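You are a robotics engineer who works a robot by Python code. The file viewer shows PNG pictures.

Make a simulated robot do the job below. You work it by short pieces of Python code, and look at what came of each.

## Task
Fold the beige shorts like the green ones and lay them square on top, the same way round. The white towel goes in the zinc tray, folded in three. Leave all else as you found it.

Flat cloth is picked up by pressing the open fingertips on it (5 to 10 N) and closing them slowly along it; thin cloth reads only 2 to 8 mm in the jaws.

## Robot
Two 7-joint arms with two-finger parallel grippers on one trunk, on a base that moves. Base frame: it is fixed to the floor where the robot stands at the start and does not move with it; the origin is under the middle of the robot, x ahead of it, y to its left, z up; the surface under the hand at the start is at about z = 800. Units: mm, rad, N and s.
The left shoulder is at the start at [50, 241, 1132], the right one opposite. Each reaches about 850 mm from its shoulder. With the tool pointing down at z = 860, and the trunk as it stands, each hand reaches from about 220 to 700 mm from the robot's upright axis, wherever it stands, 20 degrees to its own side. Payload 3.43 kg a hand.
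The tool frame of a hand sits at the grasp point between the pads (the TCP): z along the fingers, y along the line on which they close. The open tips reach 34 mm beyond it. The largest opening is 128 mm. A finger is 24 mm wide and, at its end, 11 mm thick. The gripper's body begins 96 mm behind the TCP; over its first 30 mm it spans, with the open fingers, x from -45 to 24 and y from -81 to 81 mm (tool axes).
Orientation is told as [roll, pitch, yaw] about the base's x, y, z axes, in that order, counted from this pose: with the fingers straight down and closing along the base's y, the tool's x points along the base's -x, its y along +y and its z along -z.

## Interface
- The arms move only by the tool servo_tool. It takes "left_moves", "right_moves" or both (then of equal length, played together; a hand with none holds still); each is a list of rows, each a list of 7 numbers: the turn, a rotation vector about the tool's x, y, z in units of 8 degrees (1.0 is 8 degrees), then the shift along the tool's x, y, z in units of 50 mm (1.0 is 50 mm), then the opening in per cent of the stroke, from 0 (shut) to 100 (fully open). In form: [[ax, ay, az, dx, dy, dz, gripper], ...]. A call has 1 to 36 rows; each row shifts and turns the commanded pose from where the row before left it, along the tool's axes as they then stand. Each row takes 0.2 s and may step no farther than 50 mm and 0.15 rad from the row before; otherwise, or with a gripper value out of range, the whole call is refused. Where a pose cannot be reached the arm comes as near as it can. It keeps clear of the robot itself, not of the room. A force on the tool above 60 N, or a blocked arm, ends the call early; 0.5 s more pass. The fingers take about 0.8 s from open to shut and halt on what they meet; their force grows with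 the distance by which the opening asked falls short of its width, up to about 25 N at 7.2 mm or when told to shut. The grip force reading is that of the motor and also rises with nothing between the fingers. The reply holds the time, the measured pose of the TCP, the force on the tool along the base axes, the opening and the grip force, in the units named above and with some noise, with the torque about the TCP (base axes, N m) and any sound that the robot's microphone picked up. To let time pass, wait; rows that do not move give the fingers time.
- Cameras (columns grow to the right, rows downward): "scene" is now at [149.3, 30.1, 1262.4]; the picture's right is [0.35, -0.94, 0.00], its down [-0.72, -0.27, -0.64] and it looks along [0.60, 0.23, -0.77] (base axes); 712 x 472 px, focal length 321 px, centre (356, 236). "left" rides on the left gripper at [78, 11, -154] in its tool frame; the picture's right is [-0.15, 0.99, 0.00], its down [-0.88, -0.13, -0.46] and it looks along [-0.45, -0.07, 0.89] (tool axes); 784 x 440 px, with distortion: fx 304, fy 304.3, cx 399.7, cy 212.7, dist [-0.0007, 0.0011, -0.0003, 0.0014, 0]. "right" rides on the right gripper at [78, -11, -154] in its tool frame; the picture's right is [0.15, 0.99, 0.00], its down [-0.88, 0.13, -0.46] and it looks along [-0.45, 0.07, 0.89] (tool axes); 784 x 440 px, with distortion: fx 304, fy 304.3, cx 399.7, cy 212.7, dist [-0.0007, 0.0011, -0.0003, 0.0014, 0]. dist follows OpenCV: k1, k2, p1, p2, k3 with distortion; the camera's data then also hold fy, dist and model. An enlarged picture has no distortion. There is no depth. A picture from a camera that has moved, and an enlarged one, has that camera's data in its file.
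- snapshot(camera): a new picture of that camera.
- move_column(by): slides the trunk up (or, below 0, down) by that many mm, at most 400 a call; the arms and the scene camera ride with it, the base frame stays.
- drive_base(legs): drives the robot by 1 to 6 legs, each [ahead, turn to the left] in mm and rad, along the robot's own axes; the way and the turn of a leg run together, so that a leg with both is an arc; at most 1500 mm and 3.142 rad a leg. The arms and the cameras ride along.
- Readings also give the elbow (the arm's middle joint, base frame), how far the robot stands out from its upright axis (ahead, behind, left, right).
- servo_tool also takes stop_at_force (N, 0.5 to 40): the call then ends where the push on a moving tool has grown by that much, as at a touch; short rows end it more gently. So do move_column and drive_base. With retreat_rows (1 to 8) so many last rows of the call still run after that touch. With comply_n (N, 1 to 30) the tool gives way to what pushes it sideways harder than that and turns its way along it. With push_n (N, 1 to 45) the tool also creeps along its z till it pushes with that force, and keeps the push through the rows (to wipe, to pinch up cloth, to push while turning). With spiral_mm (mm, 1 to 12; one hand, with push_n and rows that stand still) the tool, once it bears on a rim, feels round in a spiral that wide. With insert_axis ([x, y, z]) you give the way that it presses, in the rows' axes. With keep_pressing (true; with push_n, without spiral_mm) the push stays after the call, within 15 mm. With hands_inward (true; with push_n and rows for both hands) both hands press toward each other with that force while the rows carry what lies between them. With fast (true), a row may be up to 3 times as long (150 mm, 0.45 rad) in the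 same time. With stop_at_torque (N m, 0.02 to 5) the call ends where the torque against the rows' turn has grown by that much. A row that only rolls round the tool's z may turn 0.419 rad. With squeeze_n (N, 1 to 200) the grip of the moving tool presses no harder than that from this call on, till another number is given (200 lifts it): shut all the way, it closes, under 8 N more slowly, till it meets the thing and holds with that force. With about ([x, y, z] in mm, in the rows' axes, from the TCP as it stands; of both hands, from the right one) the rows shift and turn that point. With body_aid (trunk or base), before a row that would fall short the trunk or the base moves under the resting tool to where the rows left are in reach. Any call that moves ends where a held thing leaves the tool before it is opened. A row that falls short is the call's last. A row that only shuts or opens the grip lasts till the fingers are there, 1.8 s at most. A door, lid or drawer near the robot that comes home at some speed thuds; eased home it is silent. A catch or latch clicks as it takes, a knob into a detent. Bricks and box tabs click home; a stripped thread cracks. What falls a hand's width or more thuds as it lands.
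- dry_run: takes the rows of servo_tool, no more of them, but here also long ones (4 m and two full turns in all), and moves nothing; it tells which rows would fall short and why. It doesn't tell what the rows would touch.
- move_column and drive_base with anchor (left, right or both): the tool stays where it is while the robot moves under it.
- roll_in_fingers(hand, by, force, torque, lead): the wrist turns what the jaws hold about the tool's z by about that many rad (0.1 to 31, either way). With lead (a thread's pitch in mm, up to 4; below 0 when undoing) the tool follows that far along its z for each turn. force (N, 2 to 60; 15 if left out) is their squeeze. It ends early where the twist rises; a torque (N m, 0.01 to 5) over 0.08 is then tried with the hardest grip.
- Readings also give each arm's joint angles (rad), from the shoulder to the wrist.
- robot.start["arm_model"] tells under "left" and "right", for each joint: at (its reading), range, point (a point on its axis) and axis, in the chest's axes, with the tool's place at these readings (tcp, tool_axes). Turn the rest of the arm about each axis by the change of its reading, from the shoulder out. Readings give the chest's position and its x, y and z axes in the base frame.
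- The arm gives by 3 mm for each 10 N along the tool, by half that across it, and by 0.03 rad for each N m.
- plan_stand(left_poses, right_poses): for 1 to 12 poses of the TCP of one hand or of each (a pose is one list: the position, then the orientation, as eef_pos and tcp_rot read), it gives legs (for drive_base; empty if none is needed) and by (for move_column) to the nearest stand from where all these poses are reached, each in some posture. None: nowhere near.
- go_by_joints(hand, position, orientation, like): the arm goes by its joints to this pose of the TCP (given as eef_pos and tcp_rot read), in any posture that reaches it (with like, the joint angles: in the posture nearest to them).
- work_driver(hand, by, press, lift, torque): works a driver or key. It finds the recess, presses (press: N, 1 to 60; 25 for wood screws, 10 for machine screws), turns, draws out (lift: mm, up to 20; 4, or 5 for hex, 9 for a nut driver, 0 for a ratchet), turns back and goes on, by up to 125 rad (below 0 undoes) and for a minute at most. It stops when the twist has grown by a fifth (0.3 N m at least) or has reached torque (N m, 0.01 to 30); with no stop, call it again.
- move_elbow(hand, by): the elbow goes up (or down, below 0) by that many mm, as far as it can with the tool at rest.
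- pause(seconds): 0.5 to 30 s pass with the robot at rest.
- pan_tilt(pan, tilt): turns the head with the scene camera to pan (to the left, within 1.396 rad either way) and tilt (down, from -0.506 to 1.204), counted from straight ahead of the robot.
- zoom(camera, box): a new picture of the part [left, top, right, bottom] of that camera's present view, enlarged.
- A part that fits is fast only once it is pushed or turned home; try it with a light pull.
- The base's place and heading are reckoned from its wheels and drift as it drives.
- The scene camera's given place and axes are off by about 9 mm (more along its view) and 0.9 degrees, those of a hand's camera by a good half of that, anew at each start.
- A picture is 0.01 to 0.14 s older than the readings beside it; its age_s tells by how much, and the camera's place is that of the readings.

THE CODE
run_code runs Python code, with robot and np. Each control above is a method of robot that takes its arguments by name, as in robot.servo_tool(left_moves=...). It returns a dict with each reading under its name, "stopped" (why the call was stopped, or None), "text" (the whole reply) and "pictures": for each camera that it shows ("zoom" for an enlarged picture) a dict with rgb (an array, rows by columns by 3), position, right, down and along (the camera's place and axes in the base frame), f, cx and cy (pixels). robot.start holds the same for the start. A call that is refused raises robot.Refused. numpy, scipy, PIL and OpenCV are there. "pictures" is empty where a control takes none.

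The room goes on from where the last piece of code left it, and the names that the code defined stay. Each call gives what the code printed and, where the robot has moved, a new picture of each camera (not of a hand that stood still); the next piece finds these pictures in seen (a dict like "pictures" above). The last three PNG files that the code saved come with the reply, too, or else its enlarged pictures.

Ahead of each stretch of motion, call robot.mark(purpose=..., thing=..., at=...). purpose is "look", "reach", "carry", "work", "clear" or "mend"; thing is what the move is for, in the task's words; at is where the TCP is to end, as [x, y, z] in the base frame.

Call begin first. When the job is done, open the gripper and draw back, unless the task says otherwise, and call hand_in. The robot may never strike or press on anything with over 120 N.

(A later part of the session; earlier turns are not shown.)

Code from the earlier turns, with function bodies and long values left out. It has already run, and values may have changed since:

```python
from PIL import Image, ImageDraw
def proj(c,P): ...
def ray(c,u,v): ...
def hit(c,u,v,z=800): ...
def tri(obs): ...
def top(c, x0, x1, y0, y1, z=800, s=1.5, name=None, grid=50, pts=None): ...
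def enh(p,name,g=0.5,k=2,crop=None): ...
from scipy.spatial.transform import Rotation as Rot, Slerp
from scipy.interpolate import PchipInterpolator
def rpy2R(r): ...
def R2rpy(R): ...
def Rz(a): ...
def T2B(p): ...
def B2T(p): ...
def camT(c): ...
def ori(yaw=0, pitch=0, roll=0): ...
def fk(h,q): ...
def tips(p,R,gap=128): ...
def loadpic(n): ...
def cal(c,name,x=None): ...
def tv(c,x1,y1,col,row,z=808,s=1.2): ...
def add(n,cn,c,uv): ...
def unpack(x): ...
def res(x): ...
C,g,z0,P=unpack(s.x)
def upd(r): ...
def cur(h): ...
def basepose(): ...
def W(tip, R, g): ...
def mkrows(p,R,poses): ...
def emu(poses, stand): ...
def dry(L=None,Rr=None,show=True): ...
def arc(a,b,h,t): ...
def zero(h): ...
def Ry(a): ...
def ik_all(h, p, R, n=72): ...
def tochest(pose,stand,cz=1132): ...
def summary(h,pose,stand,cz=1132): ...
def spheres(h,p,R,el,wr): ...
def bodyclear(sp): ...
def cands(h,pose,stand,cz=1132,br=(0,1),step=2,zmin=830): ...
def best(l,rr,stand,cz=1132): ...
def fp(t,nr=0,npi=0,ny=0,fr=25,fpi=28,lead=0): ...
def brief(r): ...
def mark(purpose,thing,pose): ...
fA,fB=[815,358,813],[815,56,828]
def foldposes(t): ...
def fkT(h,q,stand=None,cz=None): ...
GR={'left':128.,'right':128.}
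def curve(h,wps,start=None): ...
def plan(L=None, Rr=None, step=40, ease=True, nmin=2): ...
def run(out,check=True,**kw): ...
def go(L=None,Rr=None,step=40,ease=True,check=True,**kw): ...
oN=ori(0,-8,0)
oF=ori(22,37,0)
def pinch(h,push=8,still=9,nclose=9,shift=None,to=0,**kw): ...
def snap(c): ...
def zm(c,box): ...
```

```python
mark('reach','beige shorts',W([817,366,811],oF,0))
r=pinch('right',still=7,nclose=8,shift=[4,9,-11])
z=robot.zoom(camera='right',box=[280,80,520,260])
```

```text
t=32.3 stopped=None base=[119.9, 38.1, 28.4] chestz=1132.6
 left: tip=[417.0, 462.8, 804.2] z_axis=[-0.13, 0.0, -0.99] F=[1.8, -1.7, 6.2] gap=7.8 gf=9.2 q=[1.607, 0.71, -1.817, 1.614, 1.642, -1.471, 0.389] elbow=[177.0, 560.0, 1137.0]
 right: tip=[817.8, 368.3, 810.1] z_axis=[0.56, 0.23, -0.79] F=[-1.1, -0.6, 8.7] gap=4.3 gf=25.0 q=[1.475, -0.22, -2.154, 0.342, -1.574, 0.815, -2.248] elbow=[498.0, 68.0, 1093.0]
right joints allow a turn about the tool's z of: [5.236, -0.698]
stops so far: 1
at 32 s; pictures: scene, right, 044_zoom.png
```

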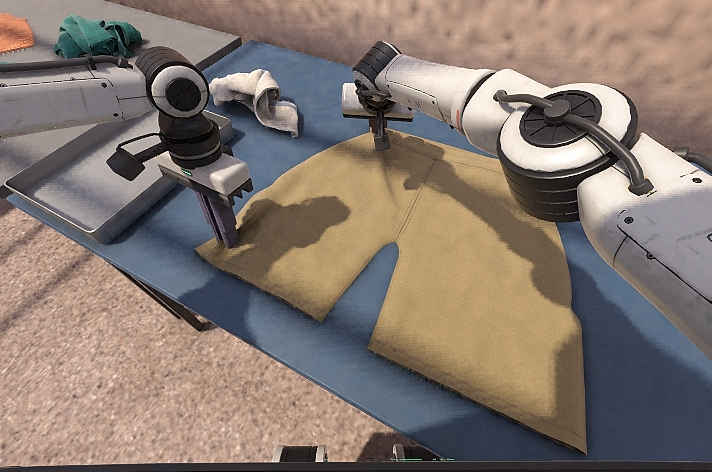

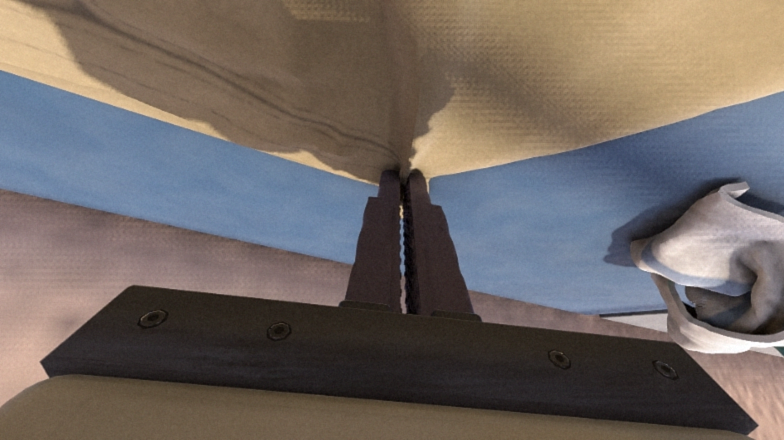

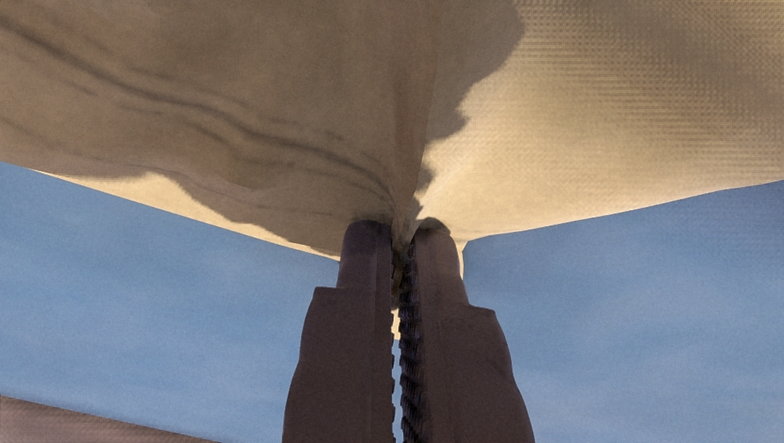

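```python
def tip(h): p,R=cur(h);return B2T(p+34*R[:,2])
nA,fA=tip('left'),tip('right')
nB,fB=[420,-45,822],[815,70,828]
def foldposes(t):
    tf=min(1,t+0.06*np.sin(np.pi*t))
    return W(arc(nA,nB,205,t),ori(0,-8,15*t),0),W(arc(fA,fB,115,tf),ori(22*(1-tf),37-3*tf,28*tf),0)
tt=np.linspace(0,.6,22)[1:]
mark('work','beige shorts',foldposes(.6)[0])
r=run({'left':[foldposes(t)[0] for t in tt],'right':[foldposes(t)[1] for t in tt]})
```

```text
t=37.4 stopped=None base=[119.9, 38.1, 28.4] chestz=1131.7
 left: tip=[420.7, 132.5, 1008.8] z_axis=[-0.15, 0.15, -0.98] F=[-1.9, -0.1, 0.8] gap=5.9 gf=4.3 q=[2.026, -0.124, -1.555, 1.496, 2.1, -1.761, 1.15] elbow=[316.0, 357.0, 1266.0]
 right: tip=[815.4, 147.4, 919.9] z_axis=[0.52, 0.33, -0.79] F=[-1.0, 0.1, -0.5] gap=4.1 gf=25.0 q=[1.983, 0.724, -2.161, 1.632, -1.857, 0.812, -1.595] elbow=[569.0, -209.0, 1219.0]
left joints allow a turn about the tool's z of: [4.189, -2.269]
right joints allow a turn about the tool's z of: [4.712, -1.396]
stops so far: 1
at 37 s; pictures: scene, right, left
```

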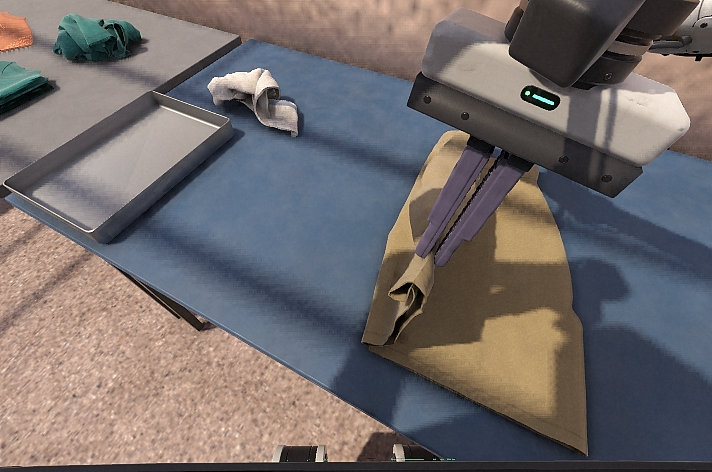

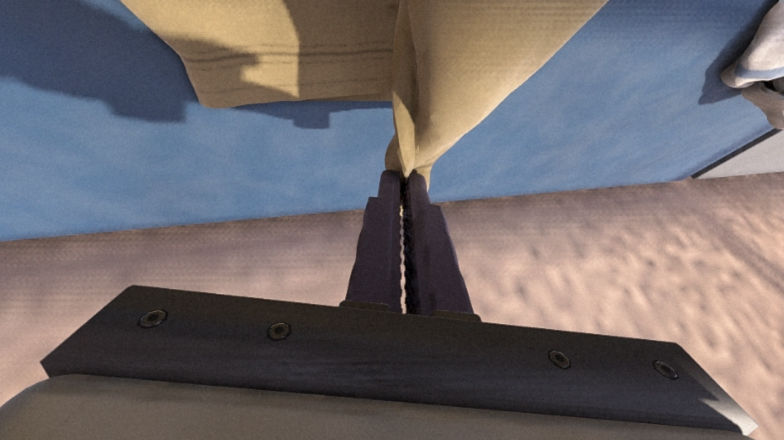

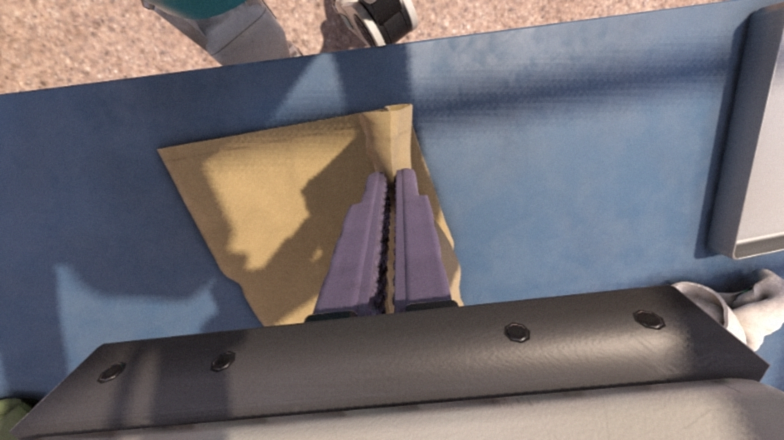

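```python
mark('work','beige shorts',cur('left')[0])
r=brief(robot.drive_base(legs=[[0,float(np.radians(-6-basepose()[2]))]],anchor='both'))
top(camT(snap('scene')),280,950,-250,550,z=807,name='a.png',s=1.4,pts=[B2T(p) for p in P])
```

```text
t=43.5 stopped=None base=[119.8, 42.5, -6.2] chestz=1132.1
 left: tip=[421.5, 129.7, 1008.8] z_axis=[-0.14, 0.15, -0.98] F=[-1.0, -1.9, 1.8] gap=5.9 gf=4.5 q=[2.091, 0.538, -1.637, 2.039, 2.21, -1.703, 1.604] elbow=[450.0, 390.0, 1268.0]
 right: tip=[816.1, 142.0, 919.3] z_axis=[0.53, 0.32, -0.78] F=[-1.7, -0.3, -1.1] gap=4.1 gf=25.3 q=[1.658, -0.26, -1.815, 0.646, -1.499, 0.833, -2.311] elbow=[445.0, -138.0, 1153.0]
stops so far: 1
at 44 s; pictures: scene, right, left, a.png
```

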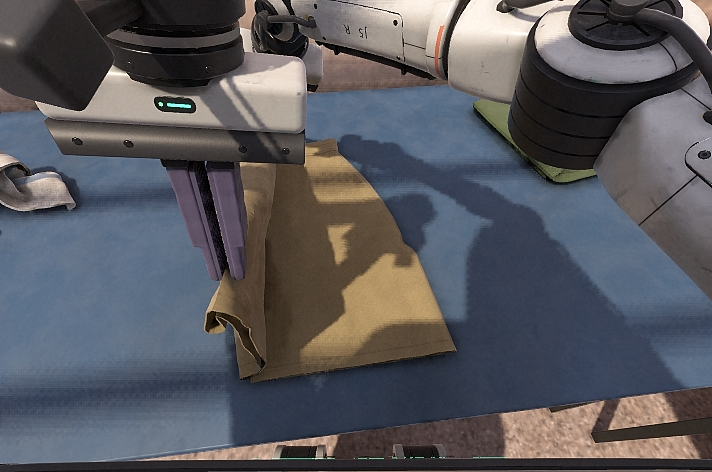

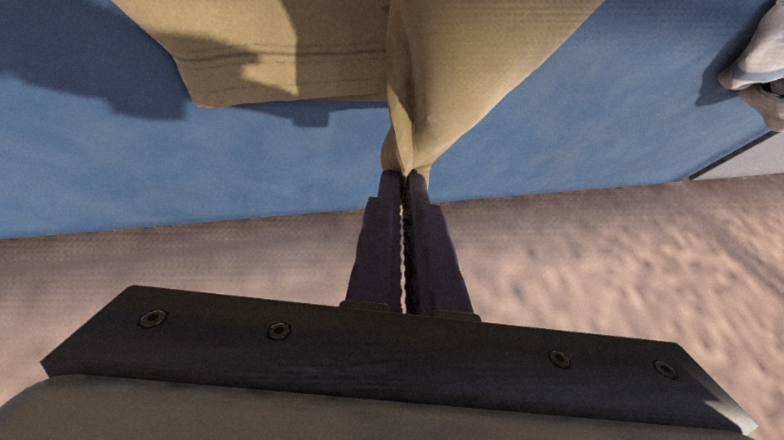

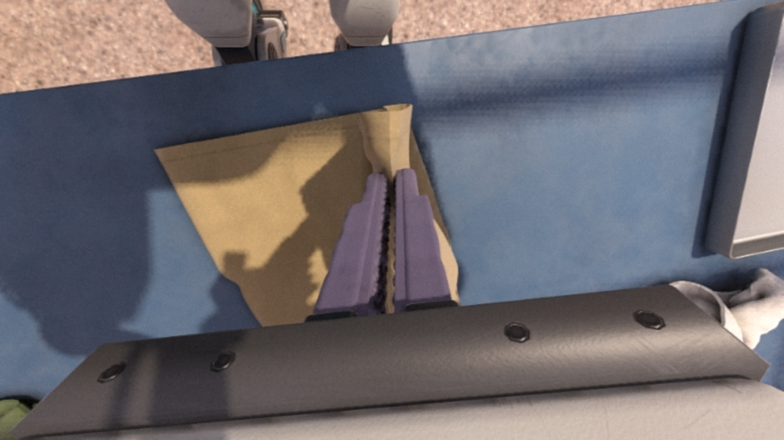

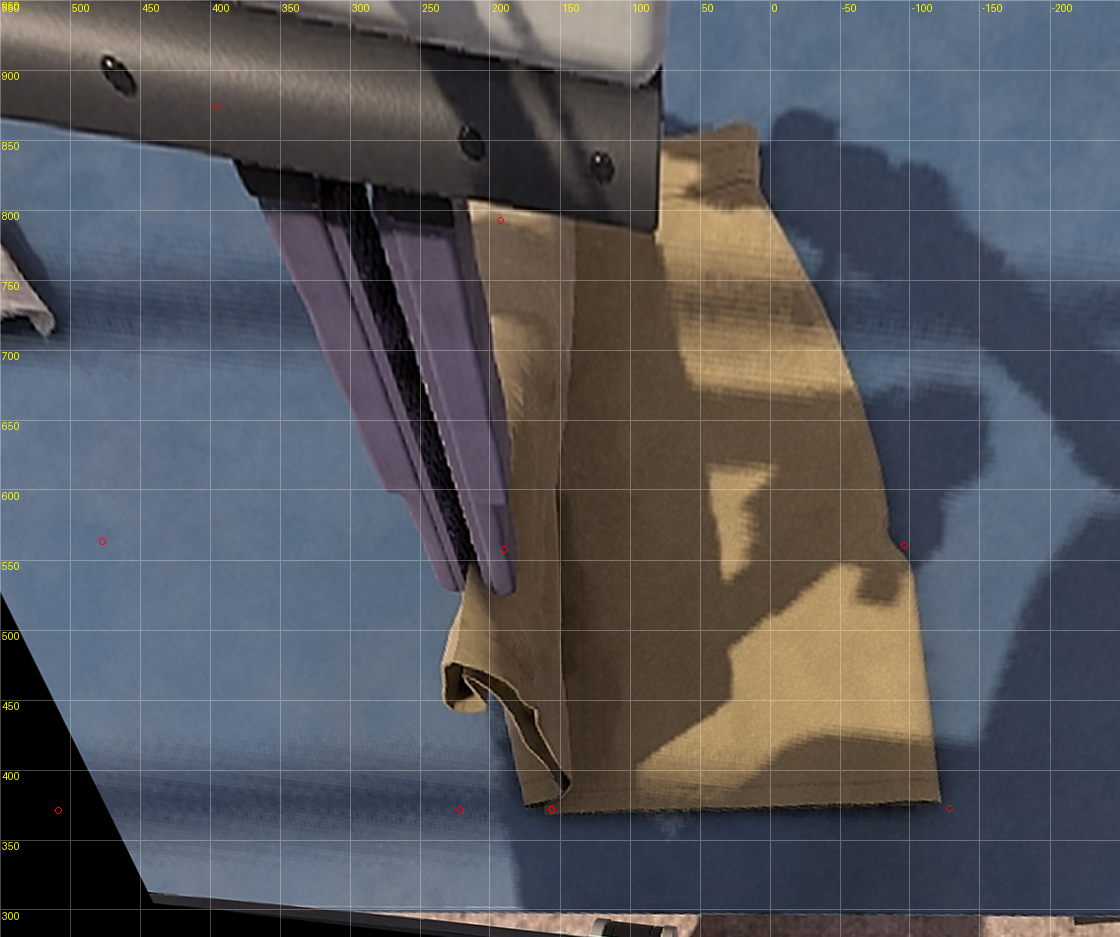

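```python
nB,fB=[425,-52,822],[820,68,830]
e0=[cur(h)[0]-foldposes(.6)[i][0] for i,h in enumerate(('left','right'))]
tt=np.linspace(.6,1,15)[1:]
def fp2(t,i):
    p,R,g=foldposes(t)[i];return (p+e0[i]*(1-t)/.4,R,g)
mark('work','beige shorts',foldposes(1)[0])
r=run({'left':[fp2(t,0) for t in tt],'right':[fp2(t,1) for t in tt]})
top(camT(snap('scene')),280,950,-250,550,z=812,name='a.png',s=1.4)
```

```text
t=46.9 stopped=None base=[119.8, 42.5, -6.2] chestz=1132.7
 left: tip=[424.8, -51.8, 822.5] z_axis=[-0.14, 0.26, -0.96] F=[2.3, 0.9, 2.6] gap=5.9 gf=4.9 q=[1.749, -0.201, -1.913, 1.464, 1.97, -1.463, 1.684] elbow=[481.0, 163.0, 1179.0]
 right: tip=[818.7, 68.1, 829.5] z_axis=[0.56, 0.39, -0.73] F=[-5.3, -0.9, 1.7] gap=4.1 gf=24.9 q=[1.524, 0.021, -1.904, 0.935, -1.642, 0.548, -2.053] elbow=[450.0, -226.0, 1112.0]
left joints allow a turn about the tool's z of: [4.712, -1.396]
right joints allow a turn about the tool's z of: [5.061, -0.873]
stops so far: 1
at 47 s; pictures: scene, right, left, a.png
```

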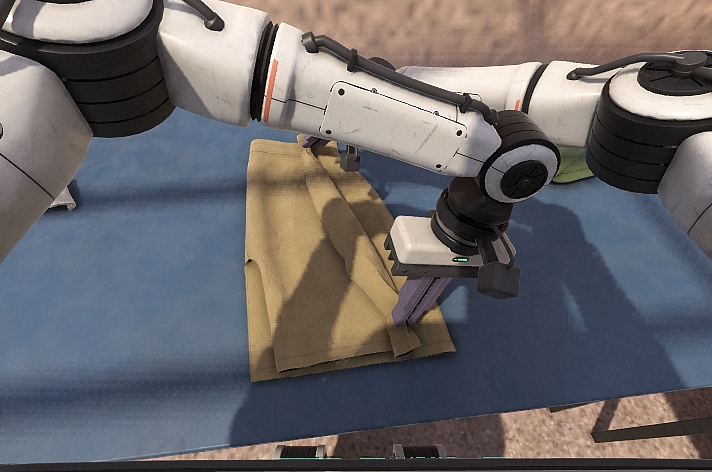

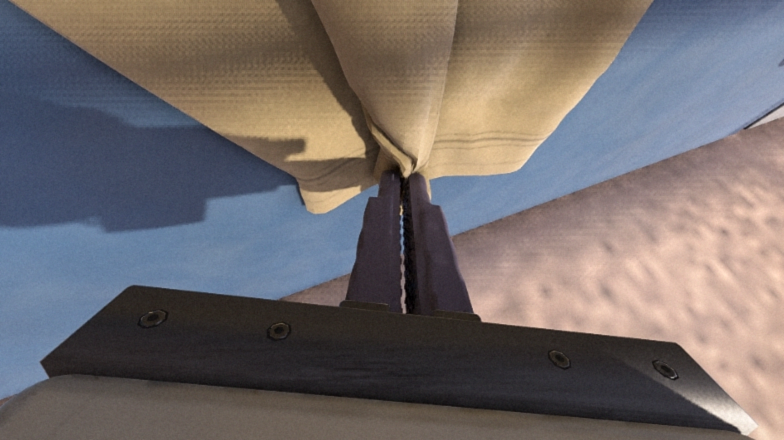

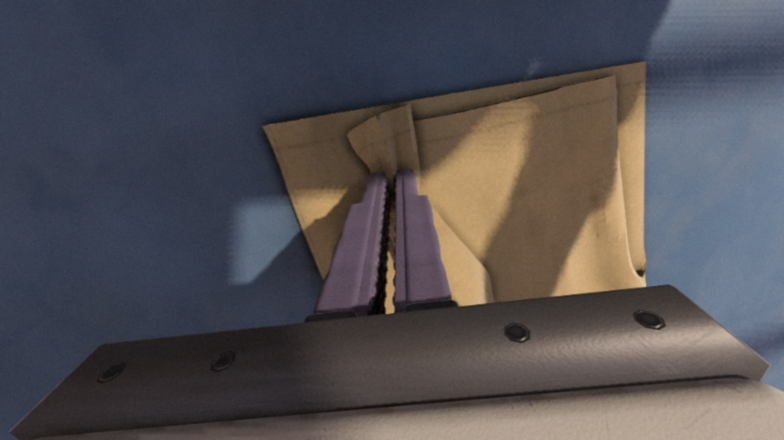

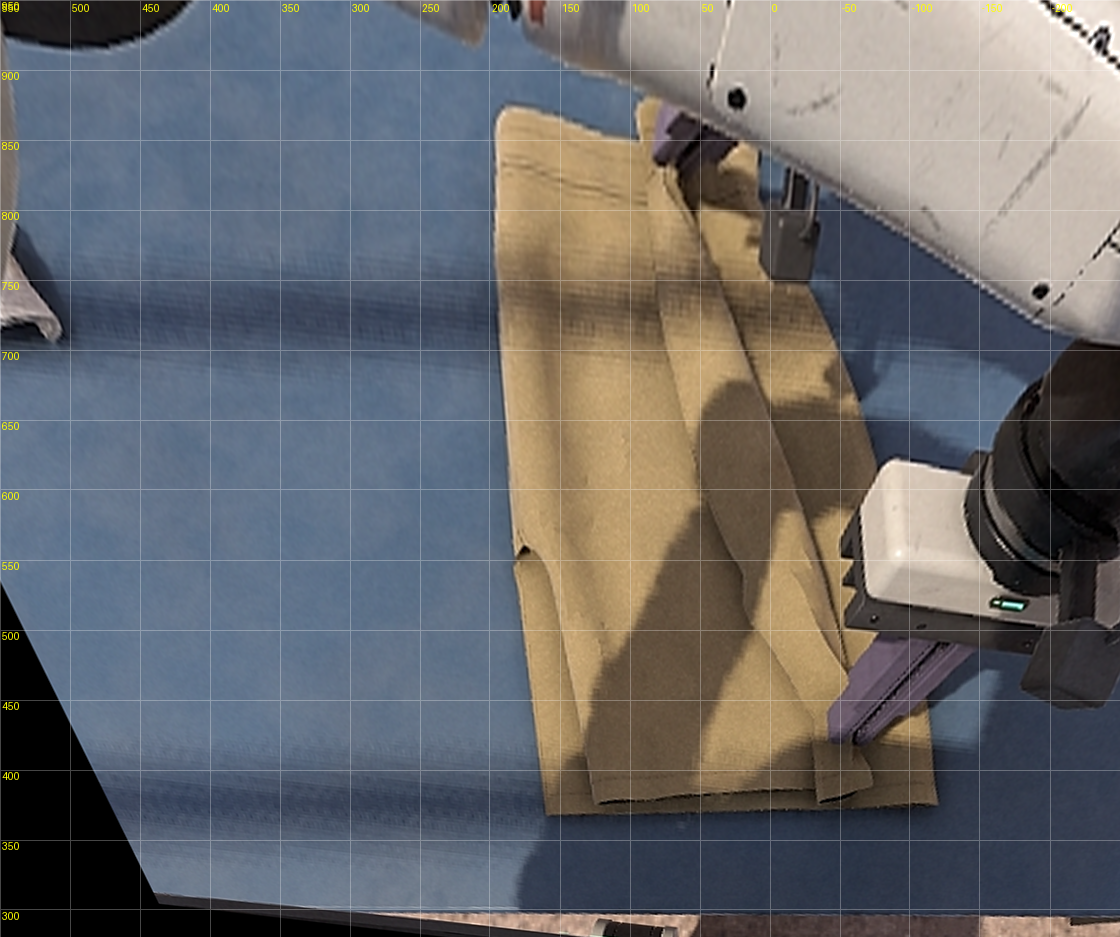

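```python
z=robot.zoom(camera='scene',box=[330,240,470,380])
def lowest(w):
    p,R=w[0],w[1]
    pts=[p+R@np.array([x,y,z]) for x in(-45,24) for y in(-81,81) for z in(-96,-126)]+[p+R@np.array([78,0,-154])-[0,0,35]]
    return round(min(q[2] for q in pts))
for rl,pt in((48,22),(45,28),(55,20)):
    f=W([818,74,843],ori(0,pt,rl),0);print(lowest(f));dry([W([425,-40,838],ori(0,-8,15),0)],[f])
for hd in(-6,-15,-24):
  for rl in(40,50):
    n=W([425,-35,843],ori(0,-8,rl),0);print(hd,rl,lowest(n),end=' ')
    dry([cur('left')+(0,)]+emu([n],(120,42,hd)),[W([700,-330,960],ori(-20,15,20),60)]*2)
```

```text
857
every row is in reach
859
every row is in reach
842
every row is in reach
-6 40 885 left hand would fall short: row 2 (row 2: the arm would meet the robot's body; short by 9.0 mm and 0.279 rad; no clear posture reaches the last pose from here; it does with the tool turned by [-0.524, 0.052, 0.052] rad about the base axes; with body_aid the robot looks for a place from which the rows are in reach)
-6 50 860 left hand would fall short: row 2 (row 2: the arm would meet the robot's body; short by 8.0 mm and 0.489 rad; no clear posture reaches the last pose from here; with body_aid the robot looks for a place from which the rows are in reach)
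-15 40 885 every row is in reach
-15 50 860 left hand would fall short: row 2 (row 2: the arm would meet the robot's body; short by 20.0 mm and 0.244 rad; no clear posture reaches the last pose from here; it does with the tool turned by [-0.192, -0.14, -0.122] rad about the base axes; with body_aid the robot looks for a place from which the rows are in reach)
-24 40 885 every row is in reach
-24 50 860 every row is in reach
at 47 s; pictures: scene, 056_zoom.png
```

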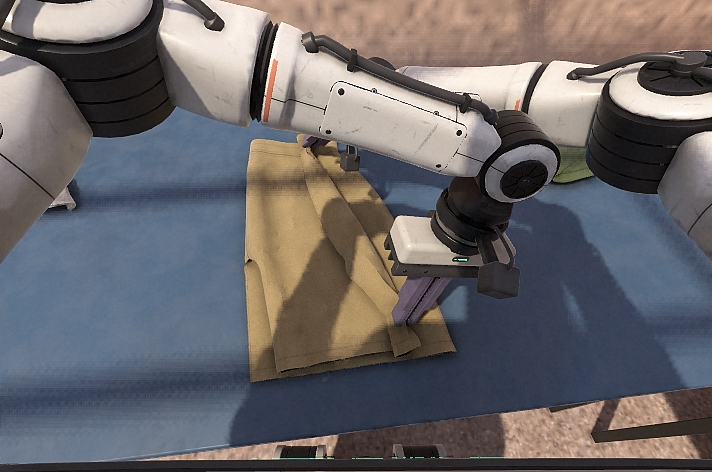

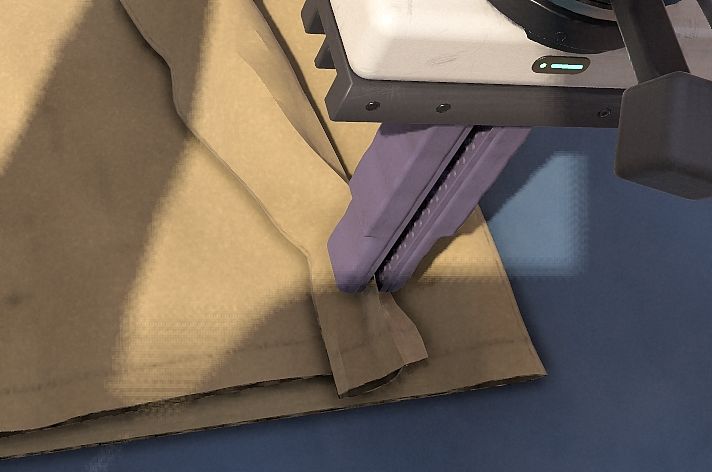

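```python
f=W([818,70,843],ori(0,21,55),0)
mark('work','beige shorts',f)
r=go([W([425,-40,838],ori(0,-8,15),0)],[f],step=25)
z=robot.zoom(camera='scene',box=[240,110,420,230])
```

```text
t=50.0 stopped=None base=[119.8, 42.5, -6.2] chestz=1133.7
 left: tip=[425.3, -40.0, 837.7] z_axis=[-0.14, 0.25, -0.96] F=[0.2, 0.4, 0.8] gap=5.9 gf=4.1 q=[1.778, -0.154, -1.892, 1.52, 1.981, -1.475, 1.695] elbow=[483.0, 176.0, 1190.0]
 right: tip=[819.5, 70.7, 844.8] z_axis=[0.36, 0.77, -0.53] F=[-2.2, -1.5, 1.0] gap=3.9 gf=24.7 q=[1.164, -0.051, -0.841, 0.468, -1.489, 0.935, -3.019] elbow=[431.0, -206.0, 1024.0]
left joints allow a turn about the tool's z of: [3.491, -0.698]
right joints allow a turn about the tool's z of: [5.934, 0.0]
stops so far: 1
at 50 s; pictures: scene, right, left, 069_zoom.png
```

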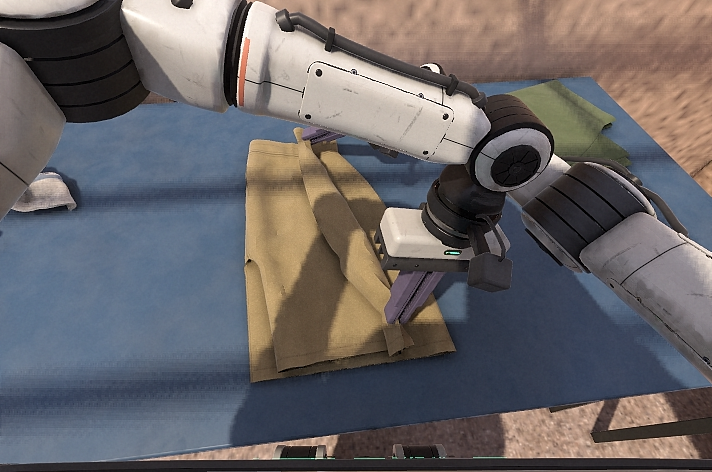

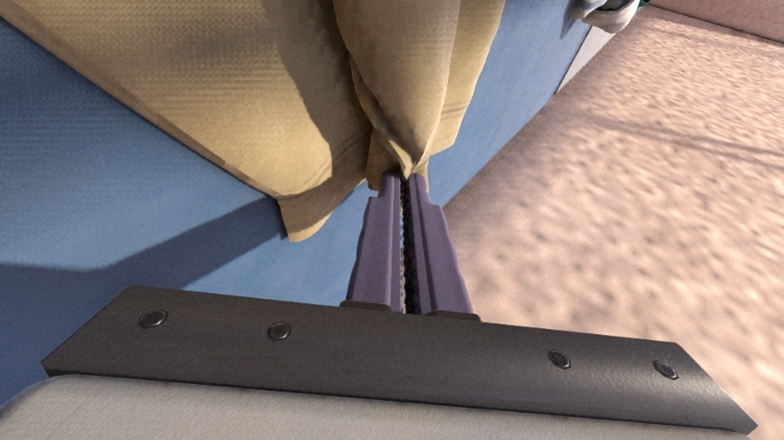

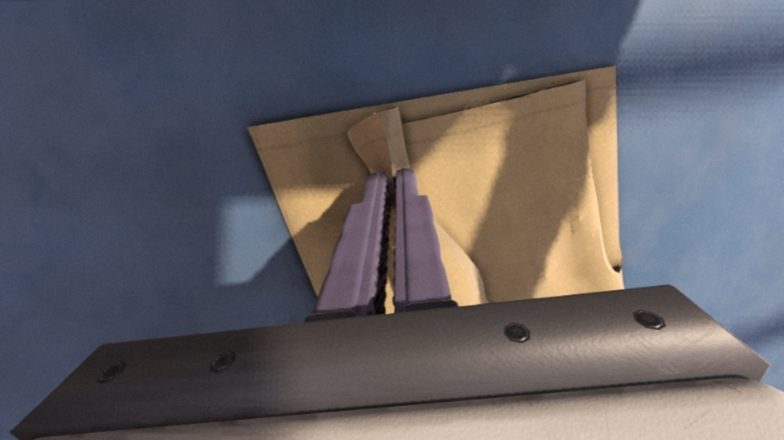

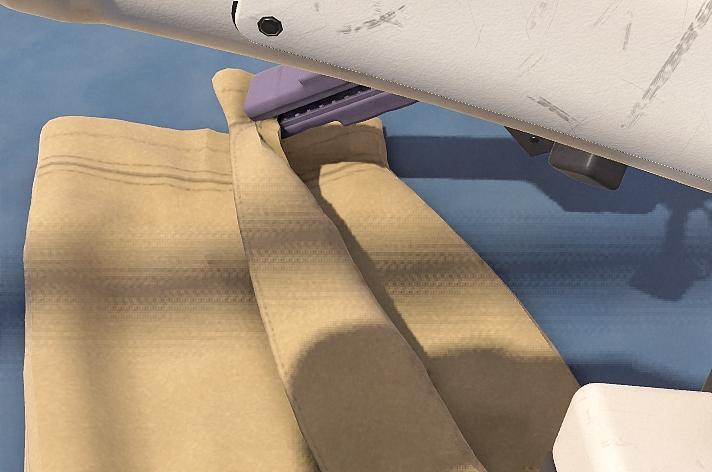

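```python
def grip(h,g,n=3,**kw):
    r=robot.servo_tool(**{h+'_moves':[[0,0,0,0,0,0,float(x/1.28)] for x in np.linspace(GR[h],g,n+1)[1:]]},**kw);GR[h]=g;return upd(r)
wp=[W([815,25,850],ori(0,21,55),42),W([790,-70,885],ori(0,20,40),50),W([690,-250,940],ori(-20,15,10),60)]
dry(None,wp)
mark('clear','beige shorts',wp[-1])
grip('right',42,2)
r=go(None,wp,step=35)
z=robot.zoom(camera='scene',box=[240,110,420,230])
```

```text
every row is in reach
t=55.4 stopped=None base=[119.8, 42.5, -6.2] chestz=1131.2
 left: tip=[425.3, -40.0, 837.6] z_axis=[-0.14, 0.25, -0.96] F=[0.3, -0.1, -0.4] gap=5.7 gf=4.2 q=[1.782, -0.152, -1.887, 1.522, 1.984, -1.478, 1.695] elbow=[483.0, 176.0, 1189.0]
 right: tip=[689.6, -249.8, 939.7] z_axis=[0.3, 0.07, -0.95] F=[-0.1, -0.3, -0.7] gap=59.9 gf=0.1 q=[1.374, 0.688, -1.056, 1.489, -1.887, 1.649, -2.182] elbow=[367.0, -414.0, 1092.0]
right joints allow a turn about the tool's z of: [5.411, -0.698]
stops so far: 1
at 55 s; pictures: scene, right, 075_zoom.png
```

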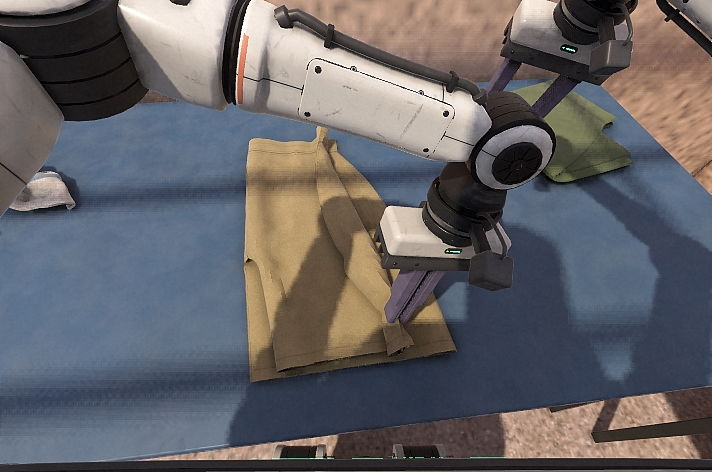

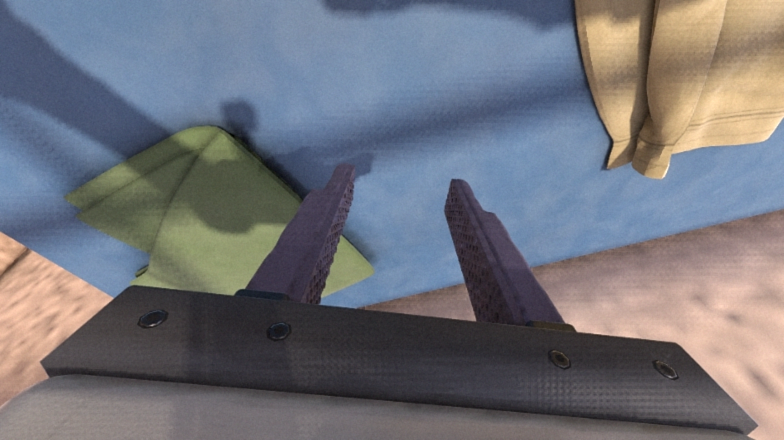

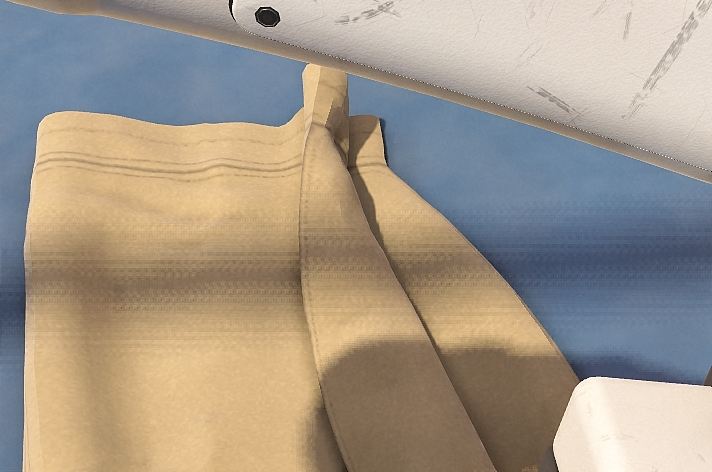

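```python
wp=[W([426,-42,838],ori(0,-8,8),45),W([432,-28,842],ori(0,-8,-6),110)]
mark('work','beige shorts',wp[-1])
grip('left',30,2)
r=go(wp,None,step=18)
z=robot.zoom(camera='scene',box=[240,110,480,390])
```

```text
t=58.8 stopped=None base=[119.8, 42.5, -6.2] chestz=1132.6
 left: tip=[431.3, -28.0, 841.7] z_axis=[-0.14, -0.1, -0.98] F=[0.1, 0.6, 1.0] gap=109.5 gf=0.2 q=[1.773, 0.209, -1.85, 1.888, 1.826, -1.164, 1.689] elbow=[500.0, 287.0, 1189.0]
 right: tip=[689.7, -249.5, 939.7] z_axis=[0.3, 0.07, -0.95] F=[0.1, -1.4, -0.5] gap=59.9 gf=0.1 q=[1.372, 0.688, -1.058, 1.489, -1.887, 1.646, -2.183] elbow=[367.0, -414.0, 1093.0]
left joints allow a turn about the tool's z of: [4.712, -1.92]
stops so far: 1
at 59 s; pictures: scene, left, 080_zoom.png
```

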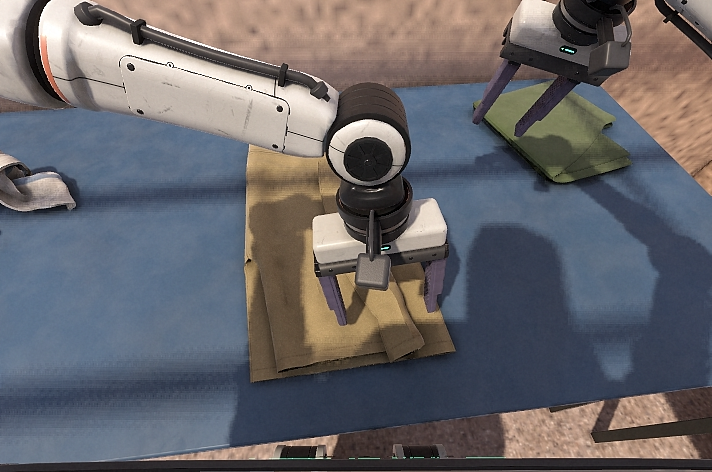

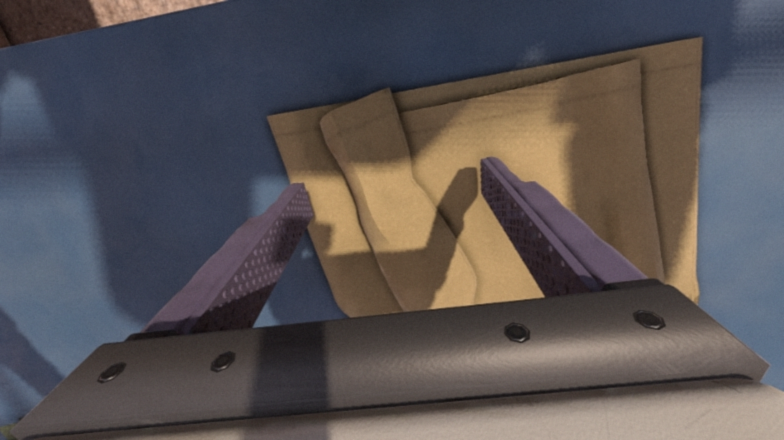

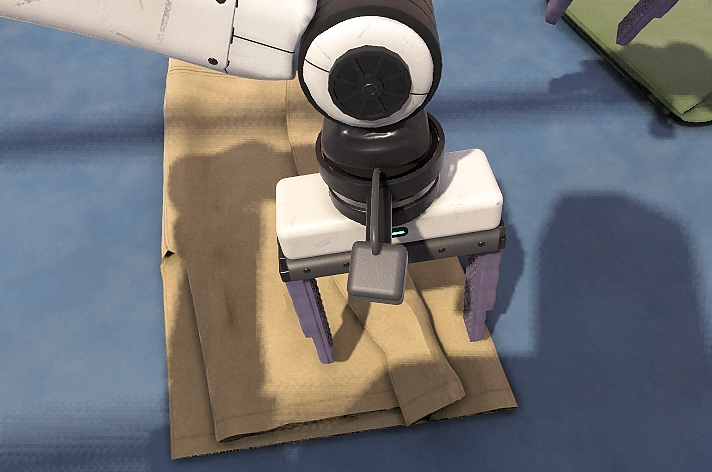

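```python
SL=snap('left');SS=snap('scene');SR=snap('right')
top(camT(SL),330,620,-180,220,z=815,name='a.png',s=2.5)
top(camT(SR),560,920,-150,220,z=815,name='b.png',s=2.5)
ZS=zm('scene',[350,300,460,373]);ZLh=zm('left',[290,60,470,160])
Image.fromarray(np.vstack([np.pad(ZS['rgb'],((0,0),(0,72),(0,0))),ZLh['rgb']])).save('c.png');print(ZS['rgb'].shape,ZLh['rgb'].shape)
```

```text
(472, 712, 3) (443, 784, 3)
at 59 s; pictures: a.png, b.png, c.png
```

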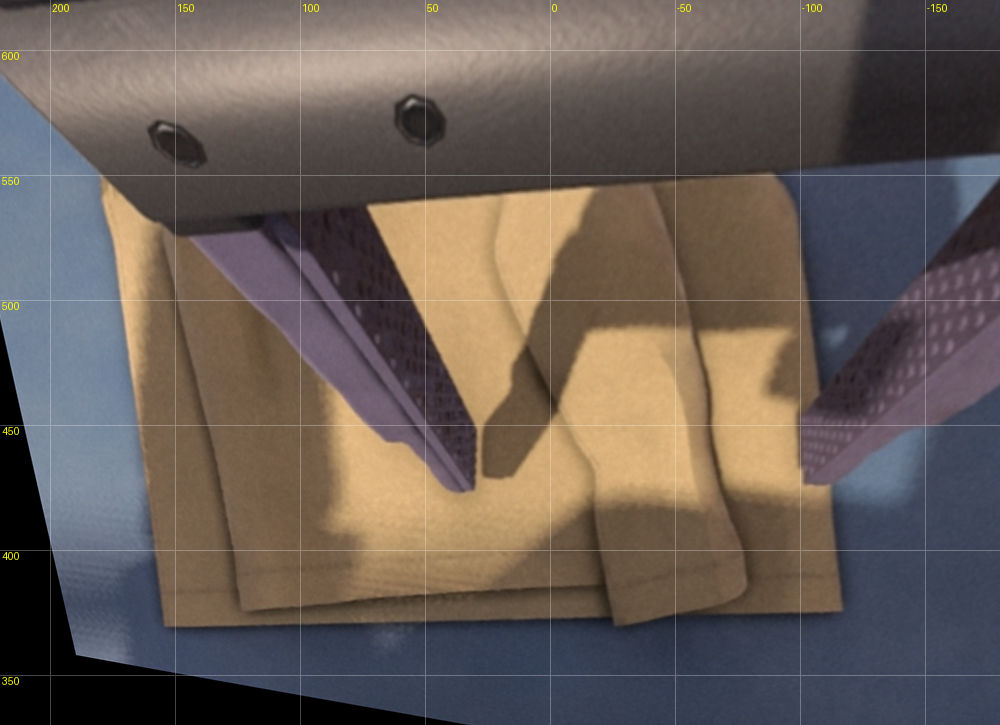

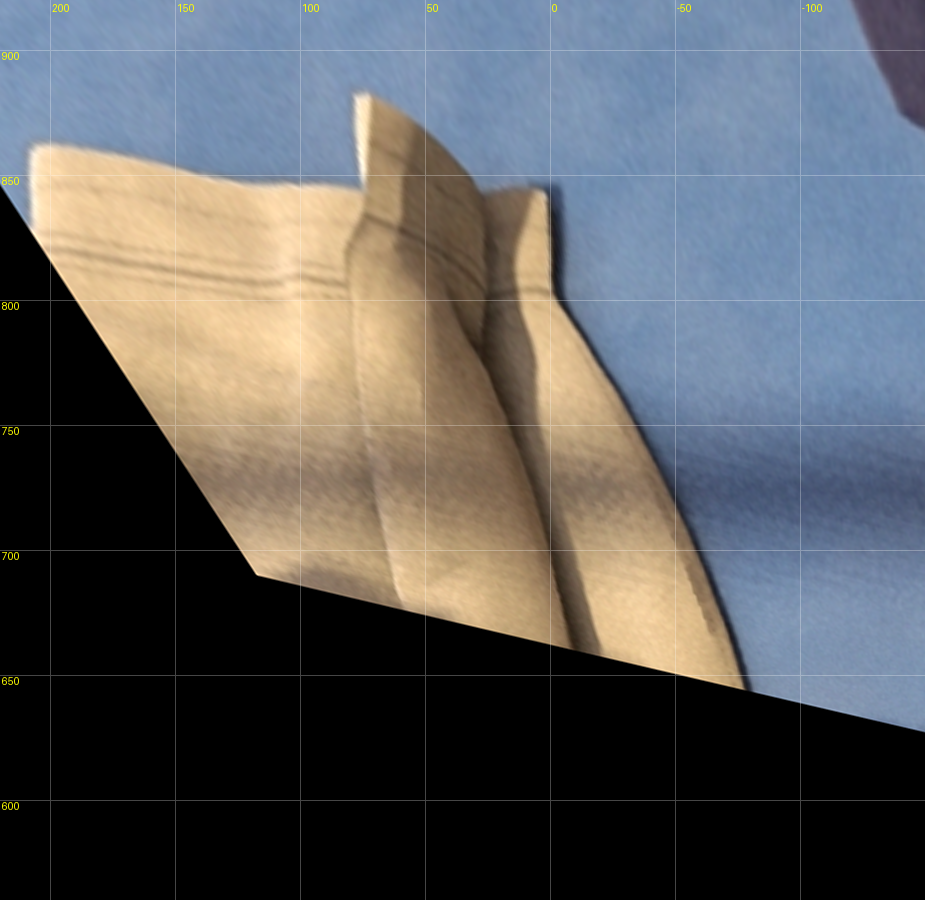

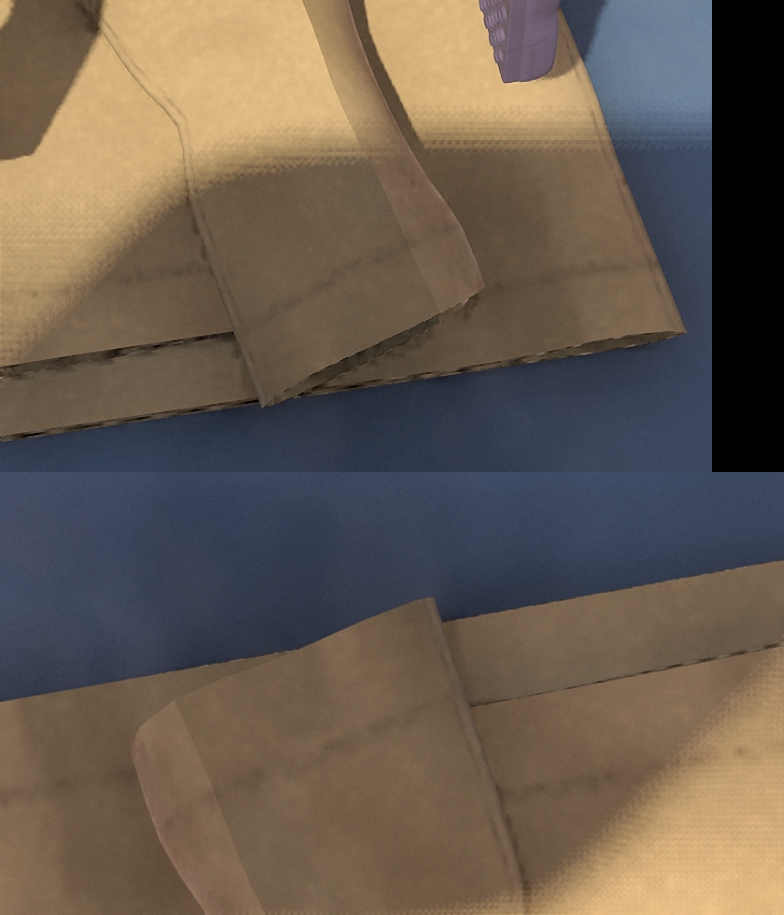

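```python
wp=[W([520,20,875],ori(0,-3,-3),60),W([740,100,875],ori(-10,12,0),0),W([818,118,845],ori(-12,17,0),0)]
mark('mend','beige shorts',wp[-1])
r=go(wp,None)
ZS=zm('scene',[240,110,400,216]);ZR=zm('right',[580,60,780,200])
```

```text
t=62.1 stopped=None base=[119.8, 42.5, -6.2] chestz=1134.7
 left: tip=[819.0, 117.9, 845.8] z_axis=[0.29, -0.06, -0.96] F=[1.5, -1.2, 1.2] gap=0.0 gf=19.5 q=[1.649, 0.284, -1.881, 0.908, 1.658, -1.136, 0.536] elbow=[503.0, 310.0, 1152.0]
 right: tip=[689.8, -249.1, 940.5] z_axis=[0.3, 0.07, -0.95] F=[-1.0, -1.1, 0.0] gap=59.9 gf=0.0 q=[1.368, 0.688, -1.058, 1.489, -1.888, 1.642, -2.183] elbow=[367.0, -414.0, 1094.0]
left joints allow a turn about the tool's z of: [3.491, -2.443]
stops so far: 1
at 62 s; pictures: scene, left, 089_zoom.png, 090_zoom.png
```

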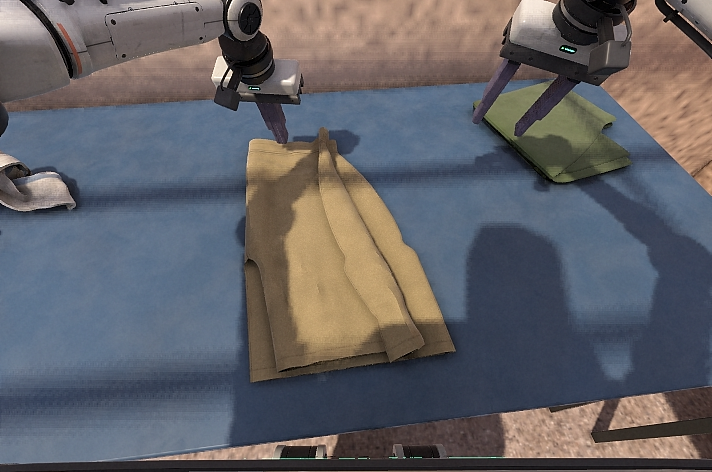

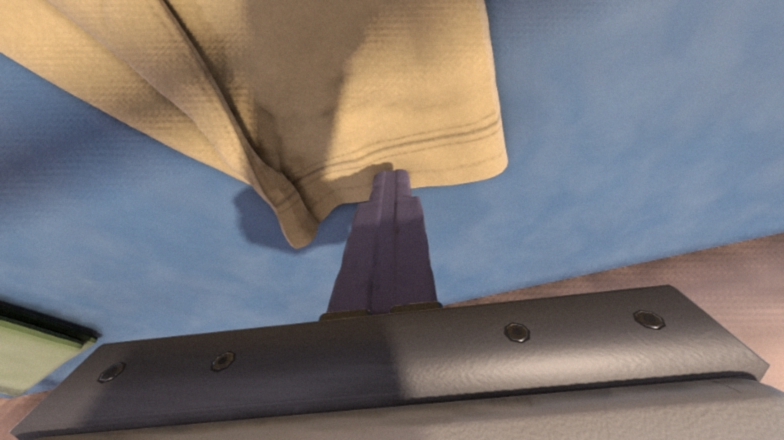

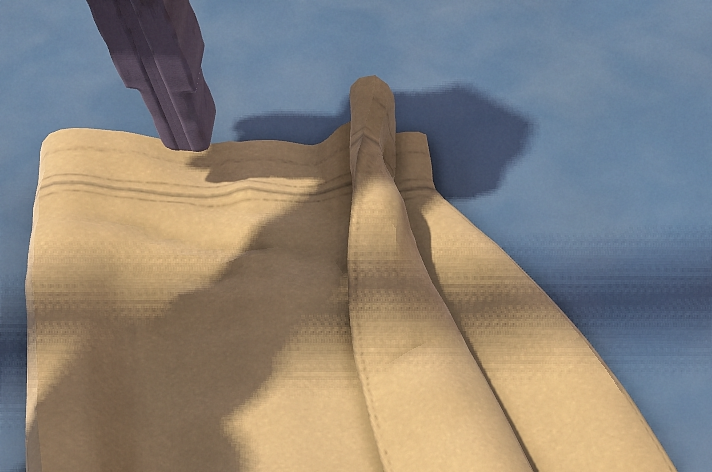

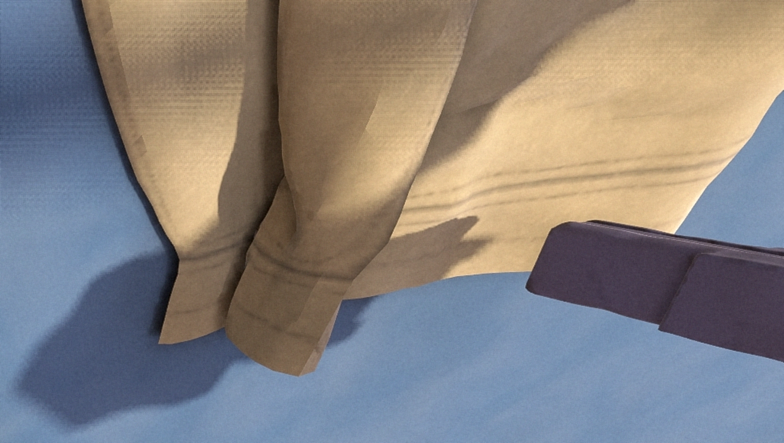

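```python
for a,b in[((358,78),(312,374)),((352,146),(351,281)),((265,189),(468,201)),((427,134),(160,343))]:
    p,e=tri([(ZS,*a),(ZR,*b)]);print(B2T(p).round(1),np.round(e,1))
for uv in[(207,178),(192,160)]:
    print([B2T(hit(ZS,*uv,zz)).round().tolist() for zz in(810,815,820)])
SS=snap('scene');top(camT(SS),330,920,-180,260,z=815,name='a.png',s=1.8)
SLh=snap('left');top(camT(SLh),640,920,-80,260,z=815,name='b.png',s=2.5)
```

```text
[845.3  39.5 849.7] [1. 1.]
[809.5  45.2 841. ] [0.6 0.6]
[794.9  86.8 831.7] [0.3 0.3]
[849.8   8.4 811. ] [1.3 1.3]
[[832.0, 117.0, 810.0], [826.0, 116.0, 815.0], [820.0, 115.0, 820.0]]
[[847.0, 125.0, 810.0], [840.0, 124.0, 815.0], [834.0, 123.0, 820.0]]
at 62 s; pictures: a.png, b.png
```

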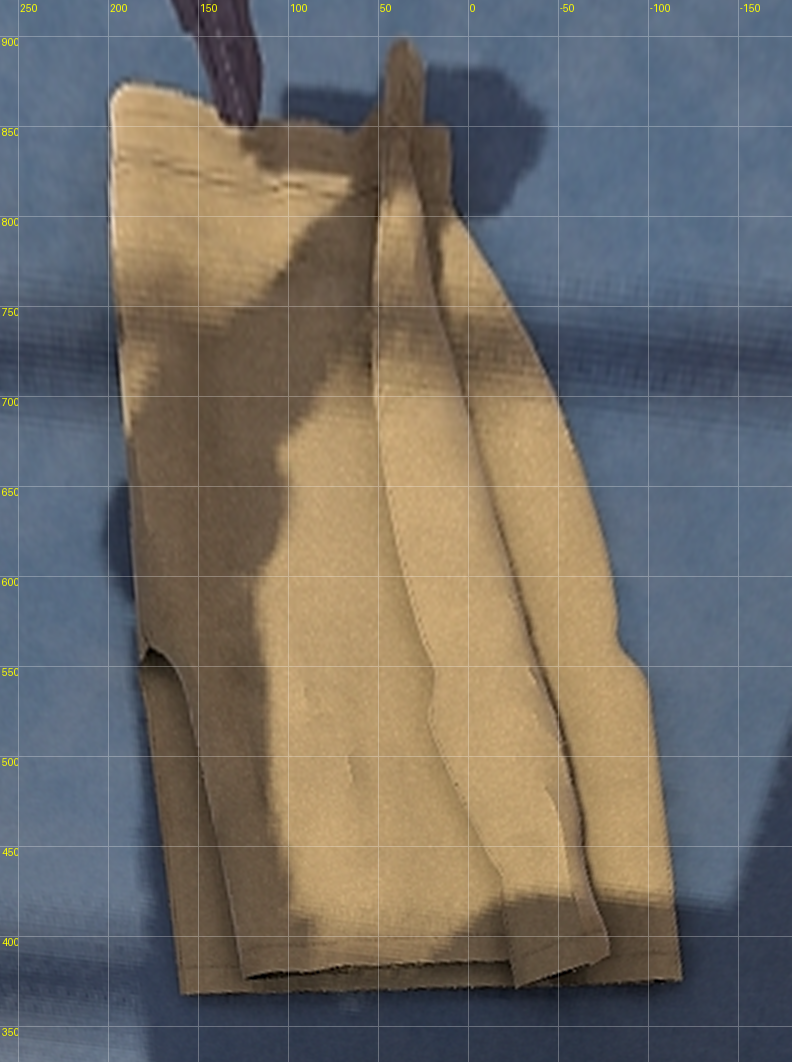

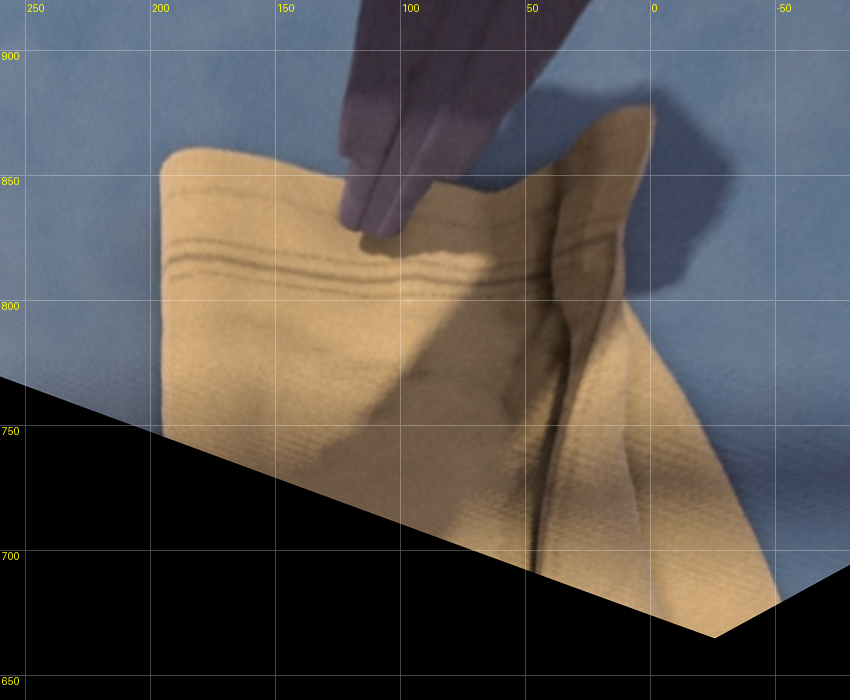

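```python
wp=[W([815,78,826],ori(-12,17,0),0),W([806,24,824],ori(-14,17,0),0),W([755,6,820],ori(-10,12,0),0),W([700,-9,817],ori(0,4,0),0),W([640,-25,816],ori(8,0,0),0)]
mark('mend','beige shorts',wp[-1])
r=go(wp,None,step=20)
ZS=zm('scene',[240,110,480,390])
```

```text
t=66.1 stopped=None base=[119.8, 42.5, -6.2] chestz=1132.7
 left: tip=[639.7, -24.6, 815.6] z_axis=[0.0, -0.0, -1.0] F=[0.6, -0.6, -0.2] gap=0.0 gf=19.8 q=[1.649, 0.047, -1.873, 1.127, 1.773, -1.332, 1.29] elbow=[503.0, 237.0, 1151.0]
 right: tip=[689.7, -249.3, 939.8] z_axis=[0.3, 0.07, -0.95] F=[-1.3, -0.5, -0.4] gap=59.9 gf=0.0 q=[1.372, 0.688, -1.056, 1.489, -1.887, 1.646, -2.183] elbow=[367.0, -414.0, 1093.0]
left joints allow a turn about the tool's z of: [4.189, -1.745]
stops so far: 1
at 66 s; pictures: scene, left, 096_zoom.png
```

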